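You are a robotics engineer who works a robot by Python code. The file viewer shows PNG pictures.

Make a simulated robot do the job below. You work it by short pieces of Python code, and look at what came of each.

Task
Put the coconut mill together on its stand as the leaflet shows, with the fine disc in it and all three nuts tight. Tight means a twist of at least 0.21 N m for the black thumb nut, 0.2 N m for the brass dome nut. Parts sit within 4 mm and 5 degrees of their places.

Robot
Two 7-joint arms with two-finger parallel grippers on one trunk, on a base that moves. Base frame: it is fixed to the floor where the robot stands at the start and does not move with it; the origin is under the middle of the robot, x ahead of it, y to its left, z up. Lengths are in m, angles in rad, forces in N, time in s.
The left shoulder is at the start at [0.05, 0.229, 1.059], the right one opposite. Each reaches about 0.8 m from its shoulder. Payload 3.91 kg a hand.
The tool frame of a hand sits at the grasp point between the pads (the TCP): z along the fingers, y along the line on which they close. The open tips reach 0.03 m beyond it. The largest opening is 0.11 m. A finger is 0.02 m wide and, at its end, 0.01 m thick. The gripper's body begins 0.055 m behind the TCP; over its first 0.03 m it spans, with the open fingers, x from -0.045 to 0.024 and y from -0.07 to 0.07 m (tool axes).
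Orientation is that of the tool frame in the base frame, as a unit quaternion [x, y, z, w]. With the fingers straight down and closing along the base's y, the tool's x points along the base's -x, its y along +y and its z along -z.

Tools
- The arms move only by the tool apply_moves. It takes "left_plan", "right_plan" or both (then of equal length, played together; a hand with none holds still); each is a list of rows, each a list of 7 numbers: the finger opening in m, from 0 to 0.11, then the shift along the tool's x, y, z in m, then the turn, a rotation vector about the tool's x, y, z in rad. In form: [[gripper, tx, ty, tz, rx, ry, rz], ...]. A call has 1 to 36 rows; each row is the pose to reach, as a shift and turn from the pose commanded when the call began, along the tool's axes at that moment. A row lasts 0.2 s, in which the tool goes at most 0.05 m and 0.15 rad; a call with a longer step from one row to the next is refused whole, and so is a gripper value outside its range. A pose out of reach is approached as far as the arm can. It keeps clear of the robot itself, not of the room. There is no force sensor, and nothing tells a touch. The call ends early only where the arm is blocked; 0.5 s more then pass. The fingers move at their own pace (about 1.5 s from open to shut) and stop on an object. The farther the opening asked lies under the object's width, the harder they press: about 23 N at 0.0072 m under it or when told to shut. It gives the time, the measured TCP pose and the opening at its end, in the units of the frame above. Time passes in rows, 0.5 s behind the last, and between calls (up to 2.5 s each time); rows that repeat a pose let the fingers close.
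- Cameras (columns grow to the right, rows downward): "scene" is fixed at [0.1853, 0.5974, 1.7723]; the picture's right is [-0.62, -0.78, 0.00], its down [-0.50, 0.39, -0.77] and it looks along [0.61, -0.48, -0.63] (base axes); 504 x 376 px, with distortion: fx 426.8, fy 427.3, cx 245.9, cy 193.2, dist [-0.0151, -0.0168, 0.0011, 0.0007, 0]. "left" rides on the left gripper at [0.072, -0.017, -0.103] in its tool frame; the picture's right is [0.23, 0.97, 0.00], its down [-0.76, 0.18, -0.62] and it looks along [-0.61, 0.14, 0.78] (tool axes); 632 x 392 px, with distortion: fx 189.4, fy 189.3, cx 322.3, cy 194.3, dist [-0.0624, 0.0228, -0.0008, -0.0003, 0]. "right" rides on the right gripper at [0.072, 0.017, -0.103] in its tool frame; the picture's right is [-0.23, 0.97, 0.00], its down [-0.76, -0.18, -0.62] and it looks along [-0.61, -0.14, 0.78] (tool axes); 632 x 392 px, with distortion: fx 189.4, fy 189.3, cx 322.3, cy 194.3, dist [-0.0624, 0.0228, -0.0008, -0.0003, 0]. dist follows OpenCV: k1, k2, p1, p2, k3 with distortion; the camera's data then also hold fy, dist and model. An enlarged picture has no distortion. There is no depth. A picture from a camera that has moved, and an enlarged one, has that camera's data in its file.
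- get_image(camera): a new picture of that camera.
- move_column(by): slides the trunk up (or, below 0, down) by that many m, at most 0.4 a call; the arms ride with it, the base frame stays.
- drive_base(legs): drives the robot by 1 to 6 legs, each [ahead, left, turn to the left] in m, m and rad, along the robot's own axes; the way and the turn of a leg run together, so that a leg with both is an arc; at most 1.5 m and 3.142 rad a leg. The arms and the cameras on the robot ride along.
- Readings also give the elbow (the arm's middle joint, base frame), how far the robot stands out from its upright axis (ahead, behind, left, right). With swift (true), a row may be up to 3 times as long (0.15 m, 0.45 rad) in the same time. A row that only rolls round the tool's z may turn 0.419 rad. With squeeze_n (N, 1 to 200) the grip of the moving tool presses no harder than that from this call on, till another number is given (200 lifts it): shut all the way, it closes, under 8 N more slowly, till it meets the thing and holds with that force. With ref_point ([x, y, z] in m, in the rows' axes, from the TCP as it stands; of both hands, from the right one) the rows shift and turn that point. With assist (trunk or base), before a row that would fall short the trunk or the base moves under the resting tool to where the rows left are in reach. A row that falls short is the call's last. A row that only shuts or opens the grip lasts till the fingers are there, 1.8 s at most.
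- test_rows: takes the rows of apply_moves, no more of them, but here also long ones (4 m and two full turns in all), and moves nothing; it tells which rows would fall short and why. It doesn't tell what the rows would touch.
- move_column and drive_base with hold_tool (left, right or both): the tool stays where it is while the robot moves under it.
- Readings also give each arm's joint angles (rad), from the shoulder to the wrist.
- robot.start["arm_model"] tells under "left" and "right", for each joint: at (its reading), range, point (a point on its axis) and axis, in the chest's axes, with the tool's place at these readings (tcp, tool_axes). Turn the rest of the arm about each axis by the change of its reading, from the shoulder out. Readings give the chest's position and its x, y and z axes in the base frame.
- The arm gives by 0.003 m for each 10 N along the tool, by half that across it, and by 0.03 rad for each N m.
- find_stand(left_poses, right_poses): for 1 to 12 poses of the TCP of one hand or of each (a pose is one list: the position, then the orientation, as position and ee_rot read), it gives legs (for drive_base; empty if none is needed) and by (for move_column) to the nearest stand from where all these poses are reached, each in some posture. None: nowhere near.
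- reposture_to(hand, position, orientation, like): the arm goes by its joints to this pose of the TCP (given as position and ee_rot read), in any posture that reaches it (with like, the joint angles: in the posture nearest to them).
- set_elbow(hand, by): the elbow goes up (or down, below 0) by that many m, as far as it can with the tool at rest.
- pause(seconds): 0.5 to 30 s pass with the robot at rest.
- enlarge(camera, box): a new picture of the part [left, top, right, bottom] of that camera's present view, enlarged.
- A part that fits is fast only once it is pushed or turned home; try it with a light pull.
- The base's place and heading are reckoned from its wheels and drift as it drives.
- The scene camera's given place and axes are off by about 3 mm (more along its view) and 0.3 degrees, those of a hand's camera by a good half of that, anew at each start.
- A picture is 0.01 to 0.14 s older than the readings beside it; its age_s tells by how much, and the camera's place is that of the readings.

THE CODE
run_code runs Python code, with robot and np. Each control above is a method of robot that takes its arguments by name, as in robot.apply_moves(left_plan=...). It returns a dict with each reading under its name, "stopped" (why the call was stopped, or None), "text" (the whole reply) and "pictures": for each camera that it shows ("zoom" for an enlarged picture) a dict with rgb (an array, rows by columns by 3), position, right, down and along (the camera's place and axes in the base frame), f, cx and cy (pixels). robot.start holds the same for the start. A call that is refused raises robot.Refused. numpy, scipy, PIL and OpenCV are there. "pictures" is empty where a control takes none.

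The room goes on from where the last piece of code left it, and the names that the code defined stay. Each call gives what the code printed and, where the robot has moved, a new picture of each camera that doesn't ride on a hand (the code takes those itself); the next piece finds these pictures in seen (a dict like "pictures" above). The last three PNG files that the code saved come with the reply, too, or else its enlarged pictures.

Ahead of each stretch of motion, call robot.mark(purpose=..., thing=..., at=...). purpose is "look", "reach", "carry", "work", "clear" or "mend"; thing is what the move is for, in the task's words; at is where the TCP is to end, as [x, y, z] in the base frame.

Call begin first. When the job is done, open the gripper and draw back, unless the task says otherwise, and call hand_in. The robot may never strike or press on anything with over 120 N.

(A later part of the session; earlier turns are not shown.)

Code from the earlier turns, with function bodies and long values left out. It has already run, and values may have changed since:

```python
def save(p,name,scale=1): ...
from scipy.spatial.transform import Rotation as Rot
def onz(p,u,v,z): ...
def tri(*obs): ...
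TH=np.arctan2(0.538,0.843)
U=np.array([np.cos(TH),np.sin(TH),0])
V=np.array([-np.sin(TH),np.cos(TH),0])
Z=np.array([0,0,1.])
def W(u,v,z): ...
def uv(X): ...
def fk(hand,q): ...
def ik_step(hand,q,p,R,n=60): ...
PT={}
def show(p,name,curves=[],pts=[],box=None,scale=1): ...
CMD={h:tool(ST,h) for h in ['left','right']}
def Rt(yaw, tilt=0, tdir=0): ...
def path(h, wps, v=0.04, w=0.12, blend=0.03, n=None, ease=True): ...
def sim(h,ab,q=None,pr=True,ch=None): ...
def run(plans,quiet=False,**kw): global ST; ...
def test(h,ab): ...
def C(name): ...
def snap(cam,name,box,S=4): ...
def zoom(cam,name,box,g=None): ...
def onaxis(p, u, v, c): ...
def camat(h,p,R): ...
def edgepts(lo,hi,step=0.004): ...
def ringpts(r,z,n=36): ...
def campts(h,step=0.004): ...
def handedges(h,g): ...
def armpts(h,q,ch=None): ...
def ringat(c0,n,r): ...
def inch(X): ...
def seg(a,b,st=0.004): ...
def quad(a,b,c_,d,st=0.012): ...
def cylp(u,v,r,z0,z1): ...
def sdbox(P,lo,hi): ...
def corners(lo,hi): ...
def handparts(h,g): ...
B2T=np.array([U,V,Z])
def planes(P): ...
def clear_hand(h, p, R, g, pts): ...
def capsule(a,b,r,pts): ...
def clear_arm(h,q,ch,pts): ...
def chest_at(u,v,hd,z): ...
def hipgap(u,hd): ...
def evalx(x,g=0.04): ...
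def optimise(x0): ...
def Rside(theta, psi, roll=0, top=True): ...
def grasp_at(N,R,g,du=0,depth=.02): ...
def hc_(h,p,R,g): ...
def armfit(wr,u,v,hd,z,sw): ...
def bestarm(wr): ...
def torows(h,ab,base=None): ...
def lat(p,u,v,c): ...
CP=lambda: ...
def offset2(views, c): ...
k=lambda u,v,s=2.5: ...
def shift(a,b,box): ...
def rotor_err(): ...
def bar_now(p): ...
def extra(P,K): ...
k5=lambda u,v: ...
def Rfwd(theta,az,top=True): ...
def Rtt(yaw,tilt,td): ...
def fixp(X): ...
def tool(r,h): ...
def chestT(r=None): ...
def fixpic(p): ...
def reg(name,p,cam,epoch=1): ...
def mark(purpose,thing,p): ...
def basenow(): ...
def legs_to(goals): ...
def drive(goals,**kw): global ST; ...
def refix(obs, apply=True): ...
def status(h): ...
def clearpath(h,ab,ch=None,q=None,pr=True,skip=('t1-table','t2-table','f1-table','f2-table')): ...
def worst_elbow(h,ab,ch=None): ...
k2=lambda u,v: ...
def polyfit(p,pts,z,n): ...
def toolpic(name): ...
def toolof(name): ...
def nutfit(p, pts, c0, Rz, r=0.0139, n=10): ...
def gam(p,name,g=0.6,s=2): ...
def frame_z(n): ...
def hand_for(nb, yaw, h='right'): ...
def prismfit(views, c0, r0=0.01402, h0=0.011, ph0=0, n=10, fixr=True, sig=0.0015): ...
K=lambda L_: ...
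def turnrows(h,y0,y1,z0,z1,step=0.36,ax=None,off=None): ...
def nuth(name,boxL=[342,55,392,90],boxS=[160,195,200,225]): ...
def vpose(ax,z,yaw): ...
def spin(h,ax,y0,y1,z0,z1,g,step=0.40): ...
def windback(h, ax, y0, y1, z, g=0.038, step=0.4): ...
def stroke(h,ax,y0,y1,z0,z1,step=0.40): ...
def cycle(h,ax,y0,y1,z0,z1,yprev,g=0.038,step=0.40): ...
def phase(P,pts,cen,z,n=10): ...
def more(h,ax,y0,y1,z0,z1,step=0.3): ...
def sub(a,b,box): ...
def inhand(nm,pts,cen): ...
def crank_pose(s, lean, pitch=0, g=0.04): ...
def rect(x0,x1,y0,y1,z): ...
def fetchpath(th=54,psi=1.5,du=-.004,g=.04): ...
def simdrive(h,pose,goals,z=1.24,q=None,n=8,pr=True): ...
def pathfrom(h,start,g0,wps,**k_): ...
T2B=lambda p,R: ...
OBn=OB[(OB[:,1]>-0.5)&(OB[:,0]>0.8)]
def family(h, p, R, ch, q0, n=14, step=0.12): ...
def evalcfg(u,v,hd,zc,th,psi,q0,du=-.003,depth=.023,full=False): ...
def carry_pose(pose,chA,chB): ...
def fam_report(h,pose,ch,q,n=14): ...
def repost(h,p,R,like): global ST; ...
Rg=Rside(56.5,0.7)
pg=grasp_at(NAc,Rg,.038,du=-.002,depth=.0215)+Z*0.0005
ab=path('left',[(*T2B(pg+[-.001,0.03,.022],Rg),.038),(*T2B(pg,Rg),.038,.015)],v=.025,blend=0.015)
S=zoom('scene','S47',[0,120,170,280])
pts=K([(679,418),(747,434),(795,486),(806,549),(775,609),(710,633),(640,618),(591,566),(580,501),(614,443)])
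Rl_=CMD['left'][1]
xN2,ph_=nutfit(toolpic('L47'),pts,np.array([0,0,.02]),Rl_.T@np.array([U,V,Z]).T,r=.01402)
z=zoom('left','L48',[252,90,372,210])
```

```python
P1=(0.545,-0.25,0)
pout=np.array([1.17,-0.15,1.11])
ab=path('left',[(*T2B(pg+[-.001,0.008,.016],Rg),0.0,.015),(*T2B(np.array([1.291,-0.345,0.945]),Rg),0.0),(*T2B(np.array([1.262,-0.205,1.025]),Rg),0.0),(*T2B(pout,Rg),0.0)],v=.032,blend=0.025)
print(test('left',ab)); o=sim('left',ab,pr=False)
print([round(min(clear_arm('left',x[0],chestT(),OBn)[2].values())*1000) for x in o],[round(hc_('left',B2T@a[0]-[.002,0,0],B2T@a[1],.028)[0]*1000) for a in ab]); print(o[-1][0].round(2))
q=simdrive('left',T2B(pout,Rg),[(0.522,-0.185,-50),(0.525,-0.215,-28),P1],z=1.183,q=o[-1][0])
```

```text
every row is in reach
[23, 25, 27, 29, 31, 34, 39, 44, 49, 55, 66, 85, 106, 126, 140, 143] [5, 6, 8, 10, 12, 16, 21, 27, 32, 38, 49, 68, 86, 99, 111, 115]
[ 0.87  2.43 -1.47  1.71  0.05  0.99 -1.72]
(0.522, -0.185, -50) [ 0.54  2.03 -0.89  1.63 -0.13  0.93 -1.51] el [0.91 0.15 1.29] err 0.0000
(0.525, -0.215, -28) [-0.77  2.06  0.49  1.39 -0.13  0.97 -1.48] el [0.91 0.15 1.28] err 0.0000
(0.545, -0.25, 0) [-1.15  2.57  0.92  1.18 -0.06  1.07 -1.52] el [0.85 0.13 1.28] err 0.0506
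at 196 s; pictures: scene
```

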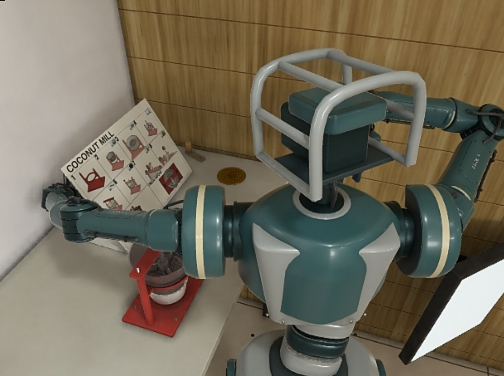

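```python
abR=ab; qout=o[-1][0]; chN=chestT(); chP=chest_at(*P1,1.183); SL=PT['studL']
def simdrive2(h,pose,start,goals,z,q,n=8):
    cur=np.array(start,float); emax=0
    for g_ in goals:
        for s in np.linspace(0,1,n+1)[1:]:
            x=cur+s*(np.array(g_)-cur); c_,Rc=chest_at(*x,z); q,e=ik_step(h,q,Rc.T@(pose[0]-c_),Rc.T@pose[1]); emax=max(emax,e)
        cur=np.array(g_,float)
    return q,emax
poseO=T2B(pout,Rg)
nutT=np.array([-0.0014,0,0.022]); pS=uv(SL)+Z*(0.0148-0.007)-Rg@nutT
for q_ in sorted(family('left',*poseO,chN,qout,n=10,step=.1),key=lambda q:-q[0])[:12]:
    q1,e=simdrive2('left',poseO,(0.527,-0.155,-70),[(0.522,-0.185,-50),(0.525,-0.215,-28),P1],1.183,q_)
    a1=pathfrom('left',poseO,0,[(*T2B(pS+[0.02,0,0.04],Rg),0),(*T2B(pS,Rg),0)]); o1=sim('left',a1,q1,pr=False,ch=chP)
    a2=pathfrom('left',T2B(pS,Rg),0,[(SL+Z*0.024,Rt(90),0)]); o2=sim('left',a2,o1[-1][0],pr=False,ch=chP)
    print(uv(chN[0]+chN[1]@fk('left',q_)[2][3]).round(2),q_.round(2),'|',q1.round(2),'%.3f'%e,'|',o1[-1][0].round(2),o1[-1][1].round(2),'|',o2[-1][0].round(2),'%.3f'%o2[-1][3])
print((B2T@Rt(90)).round(2))
```

```text
[0.92 0.12 1.08] [ 2.13  2.34 -1.51  1.71 -1.1   1.49 -0.88] | [ 1.77  0.43 -1.95  0.83 -0.26  1.23 -1.44] 0.000 | [ 2.19  1.39 -2.21  2.2  -0.63  0.88 -1.15] [0.66 0.28 1.22] | [ 2.47  0.69 -2.24  2.17 -1.01  1.23 -0.42] 0.000
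[0.92 0.13 1.1 ] [ 1.99  2.35 -1.5   1.71 -1.01  1.4  -0.93] | [ 1.73  0.45 -1.83  0.83 -0.37  1.24 -1.4 ] 0.000 | [ 2.02  1.4  -2.02  2.2  -0.67  0.91 -1.11] [0.66 0.28 1.2 ] | [ 2.32  0.77 -2.06  2.17 -1.1   1.35 -0.35] 0.000
[0.91 0.14 1.13] [ 1.85  2.36 -1.49  1.71 -0.91  1.31 -0.99] | [ 1.68  0.45 -1.7   0.83 -0.49  1.26 -1.35] 0.000 | [ 1.85  1.42 -1.84  2.2  -0.7   0.93 -1.08] [0.66 0.28 1.2 ] | [ 2.17  0.81 -1.89  2.17 -1.17  1.46 -0.3 ] 0.000
[0.91 0.15 1.16] [ 1.71  2.37 -1.48  1.71 -0.81  1.24 -1.06] | [ 1.63  0.46 -1.57  0.83 -0.61  1.28 -1.31] 0.000 | [ 1.68  1.42 -1.66  2.2  -0.73  0.94 -1.06] [0.66 0.28 1.19] | [ 2.02  0.84 -1.73  2.17 -1.22  1.55 -0.26] 0.000
[0.9  0.15 1.18] [ 1.58  2.38 -1.47  1.71 -0.7   1.17 -1.14] | [ 1.57  0.45 -1.44  0.83 -0.73  1.31 -1.27] 0.000 | [ 1.51  1.42 -1.47  2.2  -0.76  0.96 -1.04] [0.66 0.28 1.18] | [ 1.88  0.84 -1.57  2.17 -1.27  1.65 -0.23] 0.000
[0.9  0.15 1.21] [ 1.45  2.38 -1.47  1.71 -0.58  1.11 -1.22] | [ 1.52  0.44 -1.3   0.83 -0.85  1.35 -1.23] 0.000 | [ 1.33  1.41 -1.29  2.2  -0.79  0.98 -1.01] [0.66 0.28 1.17] | [ 1.75  0.84 -1.42  2.17 -1.31  1.74 -0.2 ] 0.000
[0.9  0.15 1.24] [ 1.33  2.39 -1.46  1.71 -0.46  1.07 -1.31] | [ 1.47  0.43 -1.16  0.83 -0.97  1.39 -1.2 ] 0.000 | [ 1.14  1.4  -1.08  2.2  -0.82  1.   -0.98] [0.66 0.28 1.16] | [ 1.62  0.82 -1.27  2.17 -1.35  1.82 -0.18] 0.000
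[0.9  0.14 1.26] [ 1.21  2.4  -1.46  1.71 -0.34  1.03 -1.41] | [ 1.42  0.4  -1.02  0.83 -1.1   1.44 -1.17] 0.000 | [ 0.94  1.38 -0.86  2.2  -0.86  1.04 -0.95] [0.66 0.28 1.15] | [ 1.5   0.79 -1.14  2.17 -1.39  1.91 -0.16] 0.000
[0.9  0.13 1.28] [ 1.1   2.41 -1.46  1.71 -0.21  1.01 -1.51] | [ 1.37  0.37 -0.88  0.83 -1.23  1.49 -1.15] 0.000 | [ 0.71  1.32 -0.6   2.2  -0.92  1.1  -0.89] [0.66 0.28 1.13] | [ 1.4   0.75 -1.02  2.17 -1.43  2.   -0.15] 0.000
[0.9  0.12 1.31] [ 0.99  2.42 -1.47  1.71 -0.08  0.99 -1.61] | [ 1.33  0.34 -0.74  0.83 -1.35  1.54 -1.14] 0.000 | [ 0.51  1.19 -0.32  2.2  -1.03  1.22 -0.8 ] [0.67 0.26 1.09] | [ 1.39  0.74 -1.01  2.17 -1.43  2.01 -0.14] 0.000
[0.91 0.11 1.33] [ 0.87  2.43 -1.47  1.71  0.05  0.99 -1.72] | [-1.15  2.57  0.92  1.18 -0.06  1.07 -1.52] 0.051 | [-0.58  1.86  0.49  2.2  -0.47  0.81 -1.3 ] [0.66 0.27 1.25] | [-0.52  2.57  0.72  2.17 -0.88  1.09 -0.53] 0.000
[0.91 0.09 1.35] [ 0.76  2.44 -1.47  1.71  0.18  1.   -1.82] | [-1.15  2.57  0.92  1.18 -0.06  1.07 -1.52] 0.051 | [-0.58  1.86  0.49  2.2  -0.47  0.81 -1.3 ] [0.66 0.27 1.25] | [-0.52  2.57  0.72  2.17 -0.88  1.09 -0.53] 0.000
[[ 0. -1.  0.]
 [-1. -0.  0.]
 [ 0.  0. -1.]]
at 196 s; pictures: none, as the robot has not moved
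```

```python
mark('carry','black thumb nut',abR[-1][0])
run({'left':abR})
z=zoom('left','L49',[252,90,372,210]); gam(z,'a.png',.5,2)
```

```text
left t 199.9 tcp [ 1.1691 -0.1501  1.1101] err mm [-0.9 -0.1  0.1] mrad [-1.  4. -4.] grip 0.0258 
   q [0.918, 2.423, -1.47, 1.707, -0.005, 0.993, -1.676] elbow [0.908 0.111 1.32 ] chest [ 0.529 -0.155  1.183] stopped None
at 200 s; pictures: scene, a.png
```

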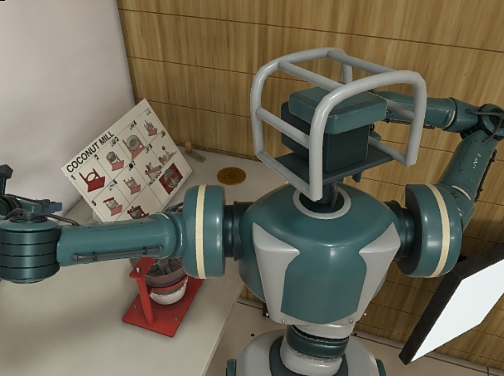

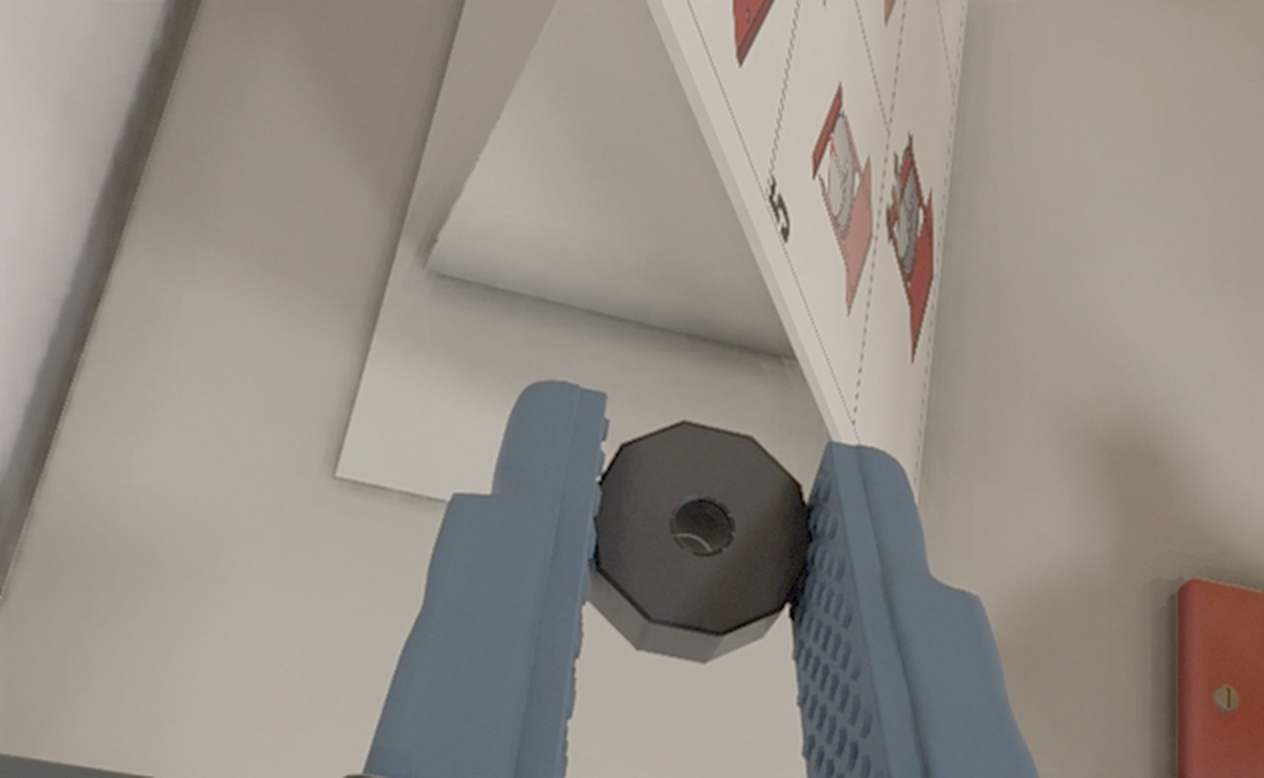

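```python
mark('carry','black thumb nut',B2T.T@pS)
r=robot.set_elbow(hand='left',by=-0.12); ST=r; status('left')
keep=CMD['left']
drive([P1],hold_tool='left'); print(ST['text'][:300] if ST['stopped'] else '')
```

```text
left t 201.4 tcp [ 1.169  -0.1501  1.1101] err mm [-1.  -0.1  0.1] mrad [-1.  4. -4.] grip 0.0258 
   q [1.456, 2.382, -1.457, 1.705, -0.586, 1.124, -1.211] elbow [0.904 0.15  1.205] chest [ 0.527 -0.155  1.179] stopped None
base [ 0.5471 -0.2448  0.    ] 1.5 None
left t 211.8 tcp [ 1.1689 -0.1308  1.1086] err mm [0. 0. 0.] mrad [0. 0. 0.] grip 0.0258 
   q [1.541, 0.445, -1.34, 0.819, -0.819, 1.349, -1.237] elbow [0.877 0.108 1.174] chest [ 0.547 -0.247  1.18 ] stopped None
right t 211.8 tcp [ 0.8238 -0.3535  1.1555] err mm [0. 0. 0.] mrad [-0.  0. -0.] grip 0.0403 
   q [1.923, 0.674, -1.272, 2.241, -1.025, 1.777, -1.888] elbow [ 0.843 -0.646  1.274] chest [ 0.547 -0.247  1.18 ] stopped None
at 212 s; pictures: scene
```

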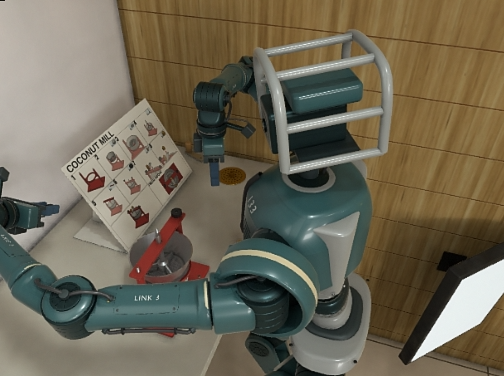

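```python
L=snap('left','L50',[220,20,620,360],S=3); print(L['rgb'].shape)
show(C('L50'),'a.png',pts=[PT[n] for n in ['fin1','footL','sFR','coarse','tcorner','tip','studL']])
Rr=snap('right','R50',[100,20,540,260],S=3); print(Rr['rgb'].shape)
show(C('R50'),'b.png',pts=[PT[n] for n in ['sFR','sNR','coarse','lfBL','lfBR','tip','studL','sNL','crh']])
```

```text
(1003, 1174, 3)
(711, 1313, 3)
at 212 s; pictures: a.png, b.png
```

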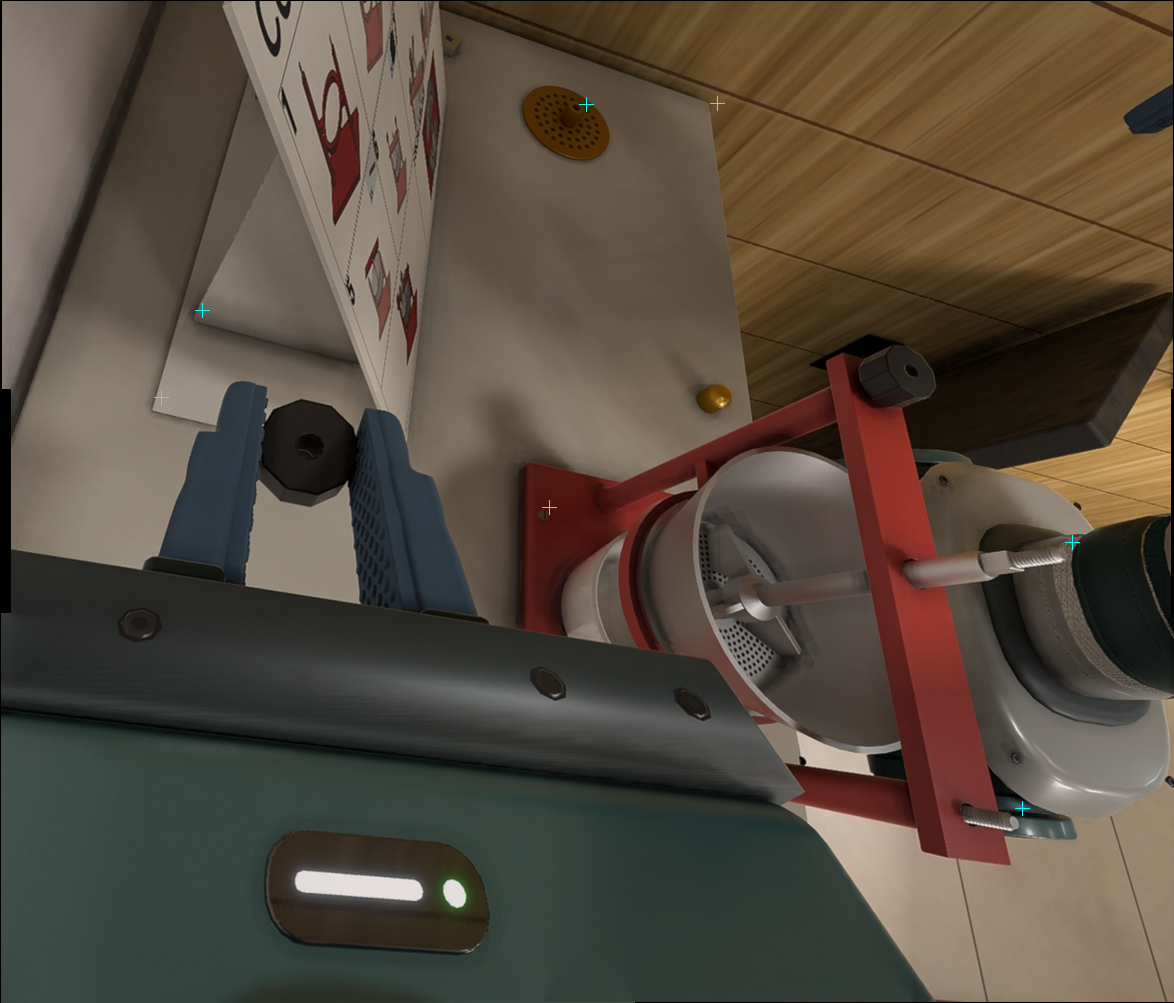

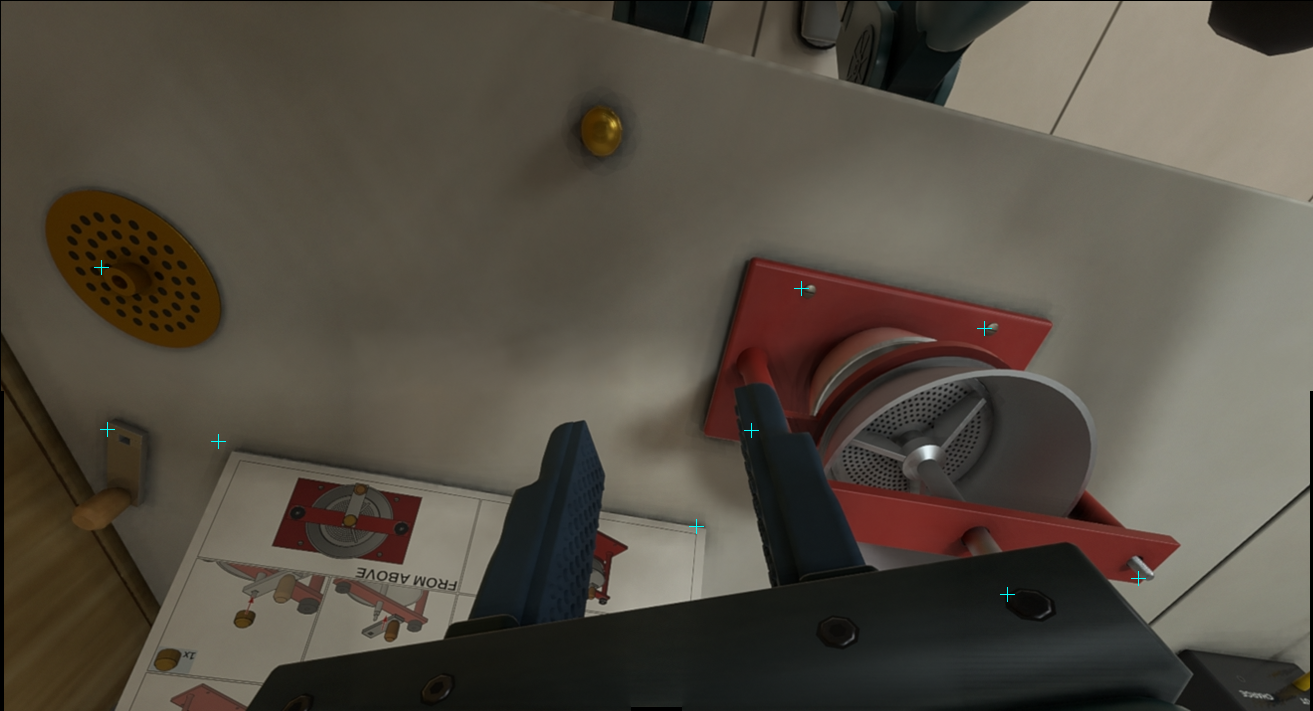

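```python
refix([('L50','fin1',(194,320),2),('L50','footL',(152,410),1.5),('L50','sFR',(544,514),1),('L50','coarse',(577,107),1),('L50','tcorner',(708,102),2),('L50','tip',(1067,552),1.5),('L50','studL',(1015,823),1.5),
 ('R50','sNR',(809,290),1),('R50','sNL',(992,328),1),('R50','coarse',(119,282),1.5),('R50','lfBL',(705,527),2),('R50','lfBR',(232,452),2),('R50','studL',(1151,577),1.5)])
b,a=basenow(); print(uv(b),np.degrees(a-TH)); status('left'); status('right')
z=zoom('left','L50n',[302,146,346,194],'L50'); gam(z,'a.png',.45,2)
S=zoom('scene','S50',[20,195,70,230]); gam(S,'b.png',.6,2)
```

```text
shift mm [-1.2 -5.5  0. ] turn deg -0.77 res [-0.6 -0.2  0.5 -0.7  0.1  0.  -0.  -1.  -0.5  0.7 -0.9  1.9  2.1 -0.4 -0.7  0.6  0.1 -0.1 -0.3 -0.2  0.1  0.6  0.5 -0.9 -0.2  0.3]
[ 0.5451 -0.2457  0.    ] 0.7219813413093579
left t 211.8 tcp [ 1.1684 -0.14    1.1086] err mm [0. 0. 0.] mrad [0. 0. 0.] grip 0.0258 
   q [1.541, 0.445, -1.34, 0.819, -0.819, 1.349, -1.237] elbow [0.88  0.103 1.174] chest [ 0.545 -0.248  1.18 ] stopped None
right t 211.8 tcp [ 0.8204 -0.3581  1.1555] err mm [-0. -0.  0.] mrad [-0.  0. -0.] grip 0.0403 
   q [1.923, 0.674, -1.272, 2.241, -1.025, 1.777, -1.888] elbow [ 0.836 -0.651  1.274] chest [ 0.545 -0.248  1.18 ] stopped None
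at 212 s; pictures: a.png, b.png
```

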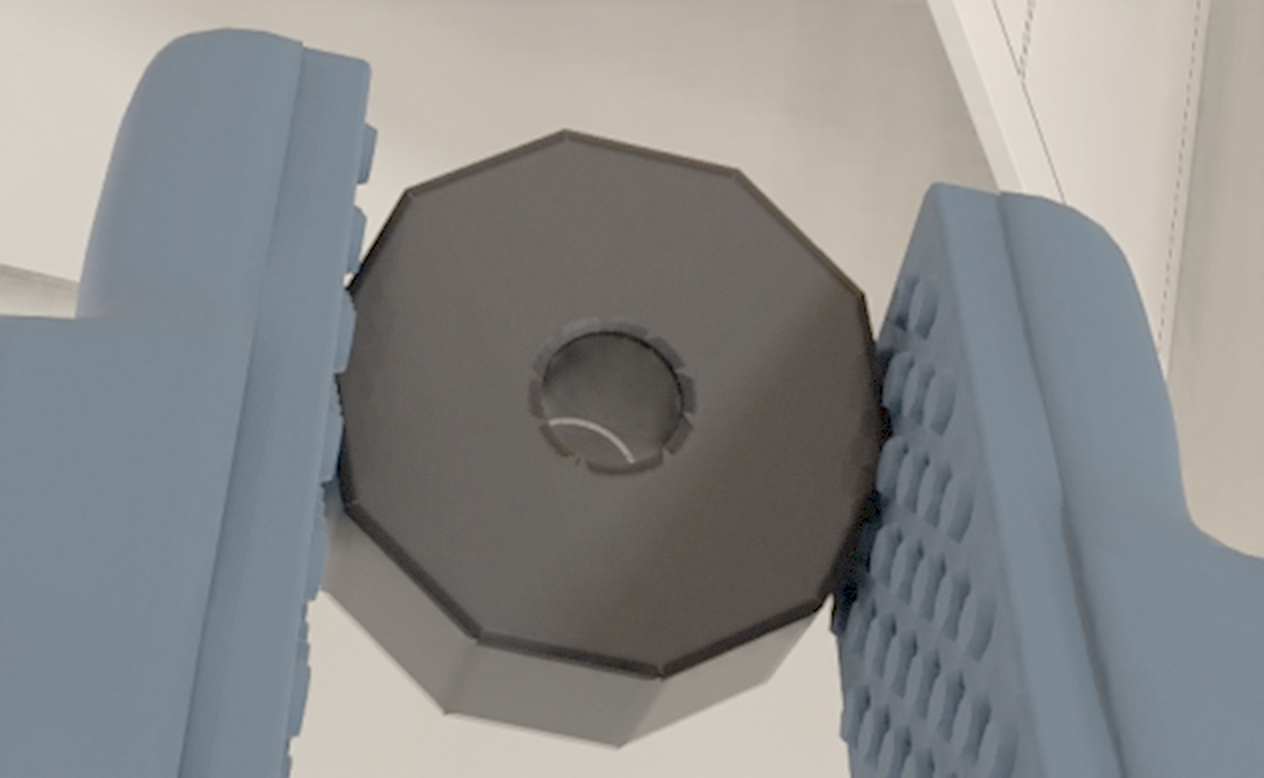

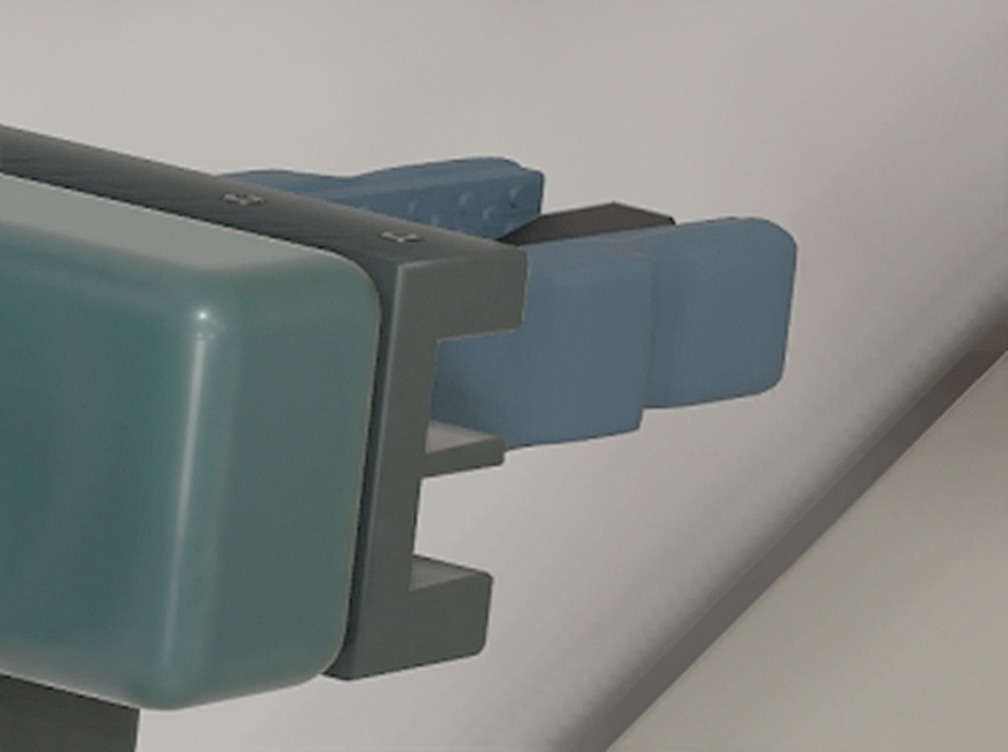

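```python
v=(C('L50n'),K([(565,128),(739,167),(866,292),(826,605),(661,679),(476,641),(346,506),(408,188)]),K([(445,713),(620,747),(768,682)]),k2(612,396))
pt_,Rt_=toolof('L50n')
x,Rn=prismfit([v],pt_+Rt_@nutT,r0=.01402,h0=.0105,sig=1e-5)
NUTL=Rt_.T@(x[:3]-pt_); naxL=Rt_.T@(-Rn@Z); print(NUTL,naxL,'nominal',Rg.T@-Z)
```

```text
top [ 1.1689 -0.1568  1.0959] axis [0.0154 0.0098 0.9998] phase 0.23519121777800933 h 0.011001300108975553 r 0.01402 rms 0.05246086561039799 shifts [array([-0., -0., -0.])]
[-0.001   0.      0.0211] [-0.8275  0.0106  0.5614] nominal [-0.8339 -0.      0.5519]
at 212 s; pictures: none, as the robot has not moved
```

```python
def align(R,a_tool,target=-Z):
    a=R@a_tool; rv=np.cross(a,target); s=np.linalg.norm(rv)
    return (Rot.from_rotvec(rv/max(s,1e-9)*np.arctan2(s,a@target)).as_matrix())@R
RL=align(B2T.T@Rside(56,0),naxL); NH=0.0148
def handL(nb): return nb-RL@(NUTL+naxL*NH),RL
p,_=handL(SL+W(0,0.032,0.010))
ab=path('left',[(W(1.03,-0.075,1.125),None,0.0),(p,RL,0.0)],v=.04); print(test('left',ab)); o=clearpath('left',ab)
mark('carry','black thumb nut',handL(SL-Z*.007)[0])
run({'left':ab})
z=zoom('left','L51',[252,70,392,210]); gam(z,'a.png',.7,2)
S=zoom('scene','S51',[110,235,170,290]); gam(S,'b.png',.7,2)
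Rr=zoom('right','R51',[430,180,510,240]); gam(Rr,'c.png',.7,2)
```

```text
every row is in reach
t2 113; body 100; t1 141; t1 122; t1 105; t1 72; t1 39; t1 26; t2 27 
  q [ 1.4   1.45 -1.29  2.14 -0.72  1.09 -1.06] el [0.645 0.288 1.176]
left t 213.9 tcp [ 0.8916 -0.0402  1.1027] err mm [0.1 0.2 0.4] mrad [3. 1. 3.] grip 0.0258 
   q [1.351, 1.449, -1.243, 2.14, -0.731, 1.091, -1.059] elbow [0.644 0.287 1.175] chest [ 0.546 -0.247  1.183] stopped None
at 214 s; pictures: scene, a.png, b.png, c.png
```

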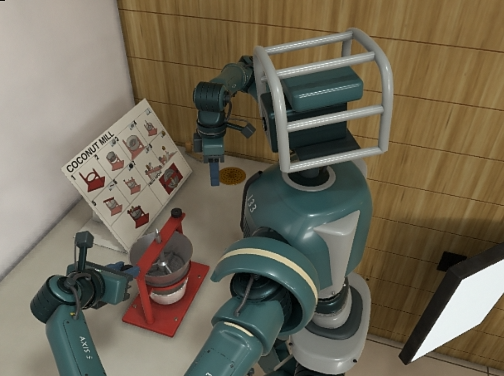

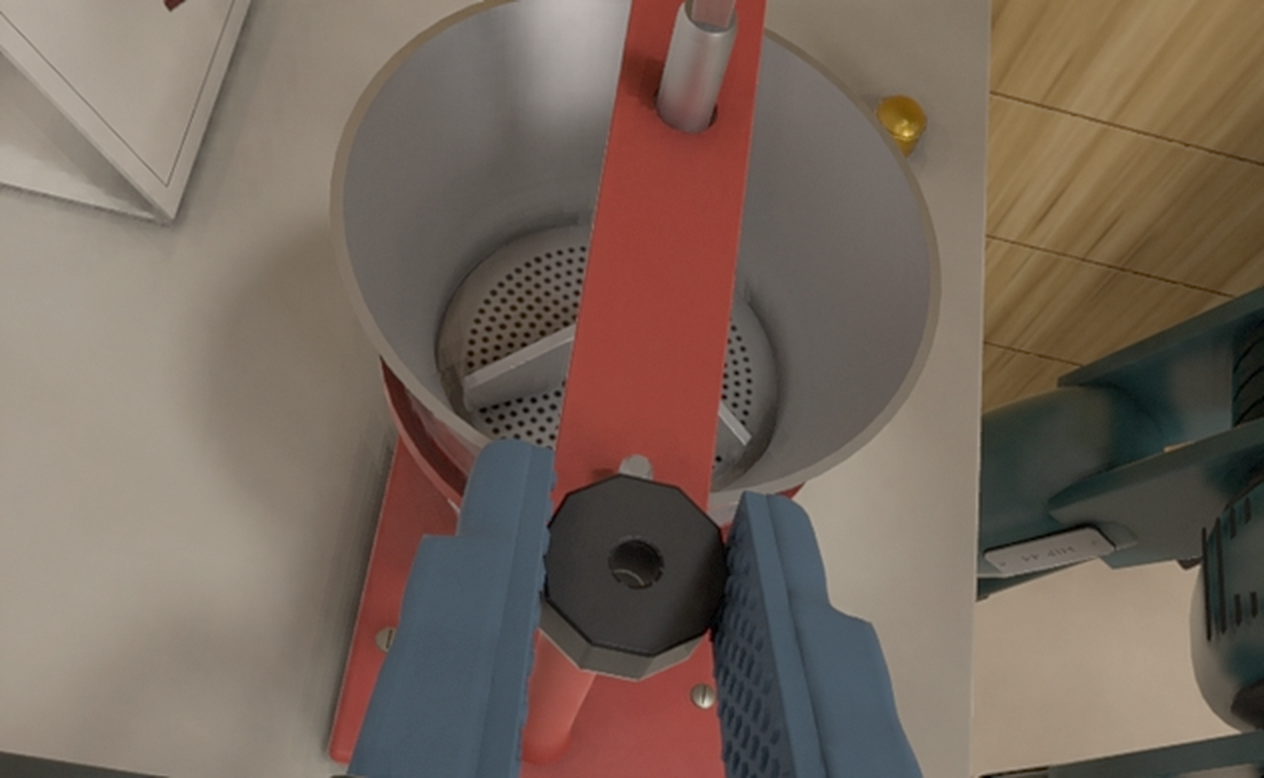

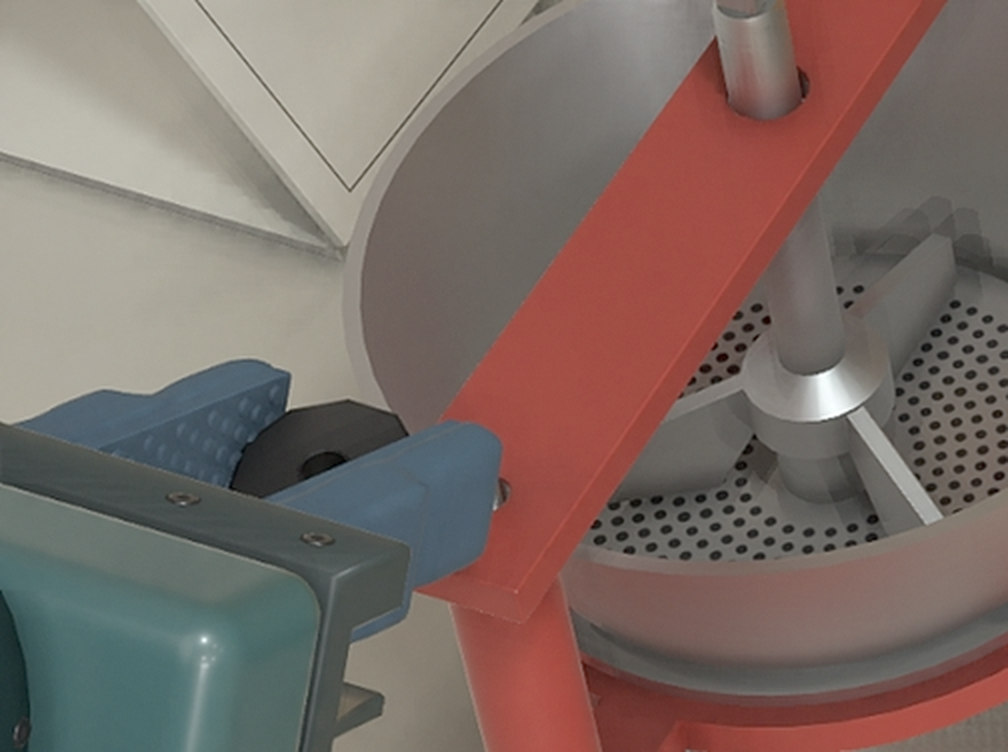

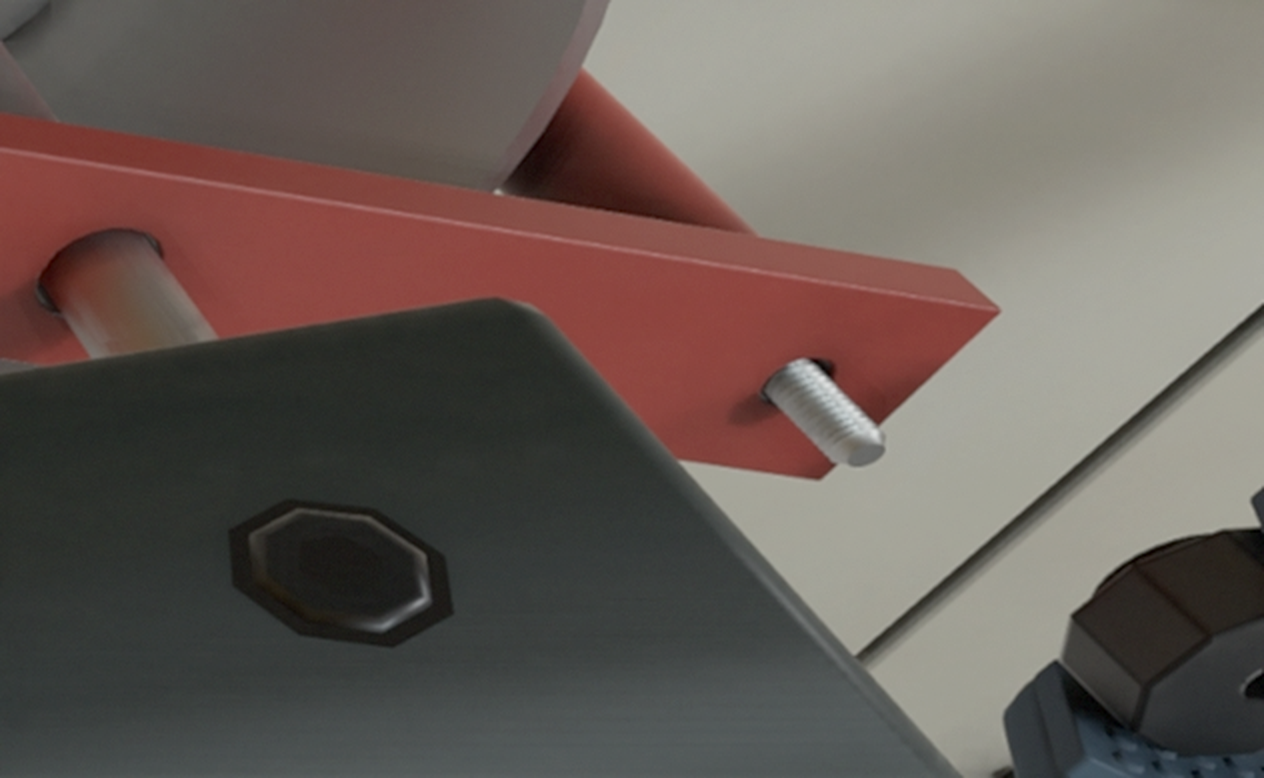

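```python
z=zoom('left','L51z',[306,128,346,164],'L51'); gam(z,'a.png',.6,2)
pt_,Rt_=toolof('L51'); top=pt_+Rt_@NUTL
st=onz(C('L51'),*k2(637,466),SL[2]); print('stud by left',uv(st),'nut top',uv(top),'step',uv(st-top))
print('nut by scene+left',uv(tri((C('S51'),*k2(325,466)),(C('L51'),*k2(636,562)))[0]))
print('stud by right',uv(onz(C('R51'),*k2(866,452),SL[2])),onaxis(C('R51'),*k2(866,452),uv(SL)))
print('nut by scene',uv(onz(C('S51'),*k2(325,466),top[2])))
```

```text
stud by left [ 0.8902 -0.0872  1.0648] nut top [ 0.8911 -0.0575  1.09  ] step [-0.0008 -0.0298 -0.0252]
nut by scene+left [ 0.8915 -0.0562  1.0947]
stud by right [ 0.8902 -0.0884  1.0648] (np.float64(1.064914986301252), array(0.0016))
nut by scene [ 0.8944 -0.0603  1.09  ]
at 214 s; pictures: a.png
```

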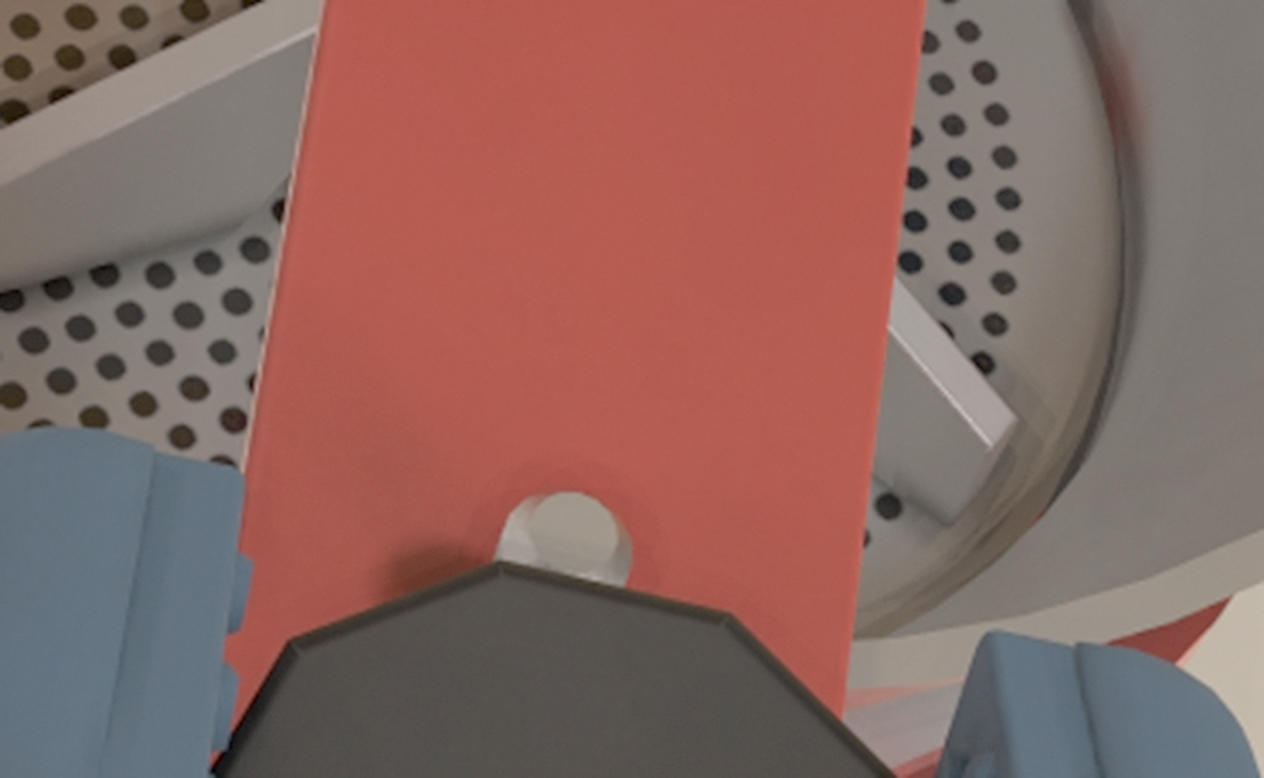

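```python
Rr=zoom('right','R51b',[470,205,530,250],'R51'); gam(Rr,'c.png',.5,2)
S=zoom('scene','S51b',[112,260,140,281]); gam(S,'b.png',.5,2)
print(uv(tri((C('L51z'),*k2(574,532)),(C('R51'),*k2(866,452)))[0]))
```

```text
[ 0.8902 -0.0877  1.0644]
at 214 s; pictures: c.png, b.png
```

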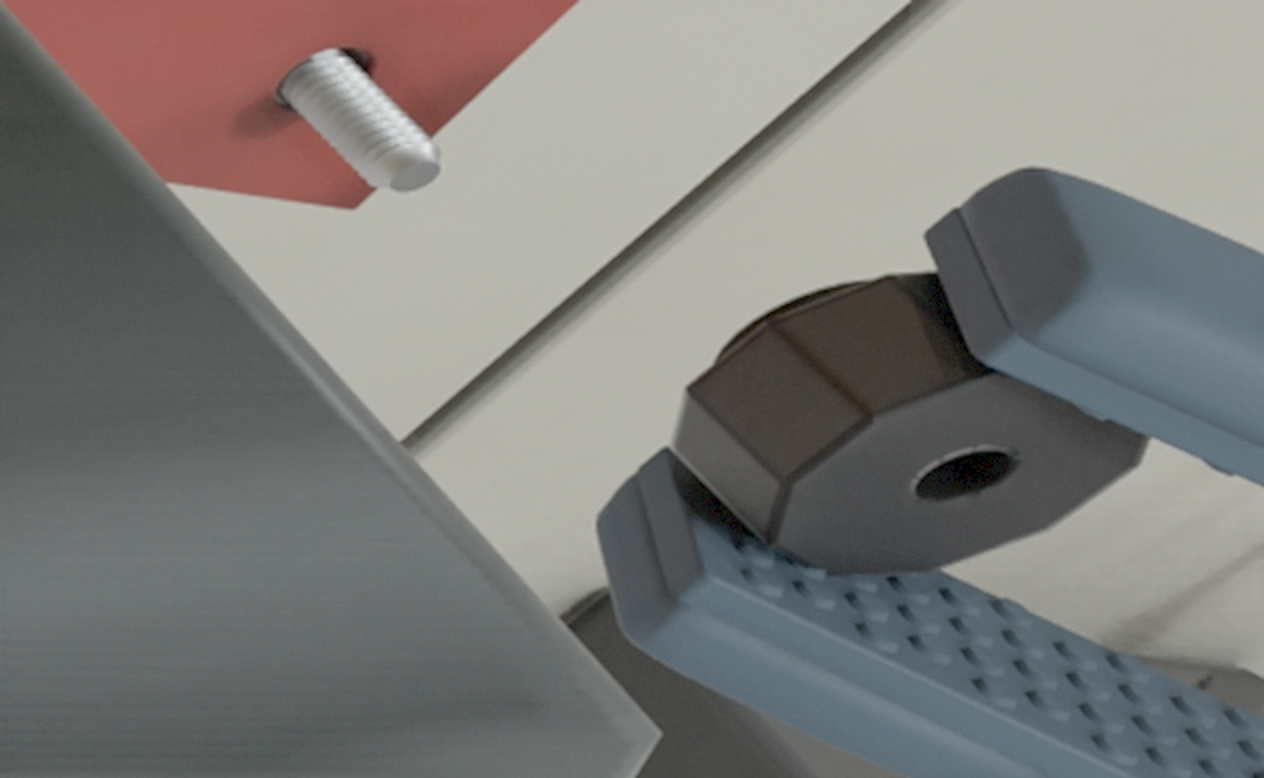

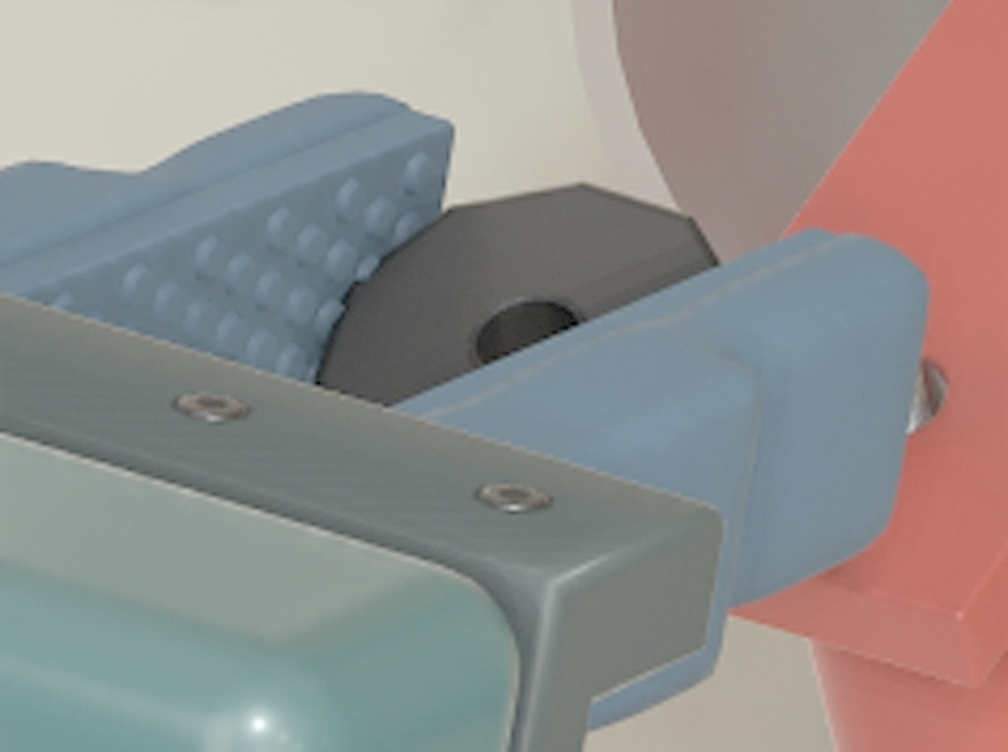

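```python
Xs,es=tri((C('L51z'),*k2(574,532)),(C('R51b'),*k2(415,176)))
Xn,en=tri((C('L51'),*k2(636,562)),(C('R51b'),*k2(965,474)))
print(uv(Xs),es,uv(Xn),en,'step',uv(Xs-Xn), 'scene',uv(onz(C('S51b'),*k2(528,338),Xn[2]+SL[2]-Xs[2])-SL))
d=Xs-Xn+Z*(NH+0.003)
p0,R0=CMD['left']; ab=path('left',[(p0+d*[1,1,0.6]*[.8,.8,1],R0,0.0),(p0+d,R0,0.0)],v=.012,blend=0.005); print(len(ab))
mark('carry','black thumb nut',p0+d-Z*.0105)
run({'left':ab})
z=zoom('left','L52',[252,70,392,210]); gam(z,'a.png',.7,2)
S=zoom('scene','S52',[120,255,156,282]); gam(S,'b.png',.6,2)
Rr=zoom('right','R52',[460,195,520,240]); gam(Rr,'c.png',.5,2)
```

```text
[ 0.8903 -0.0876  1.0646] [0.0004 0.0004] [ 0.8916 -0.0565  1.0926] [0.0002 0.0002] step [-0.0013 -0.0311 -0.028 ] scene [0.001  0.0313 0.028 ]
5
left t 215.4 tcp [ 0.8903 -0.0709  1.0914] err mm [ 0.2  0.6 -0.7] mrad [3. 1. 2.] grip 0.0258 
   q [1.337, 1.381, -1.255, 2.189, -0.808, 1.005, -0.976] elbow [0.668 0.284 1.173] chest [ 0.546 -0.247  1.183] stopped None
at 215 s; pictures: scene, a.png, b.png, c.png
```

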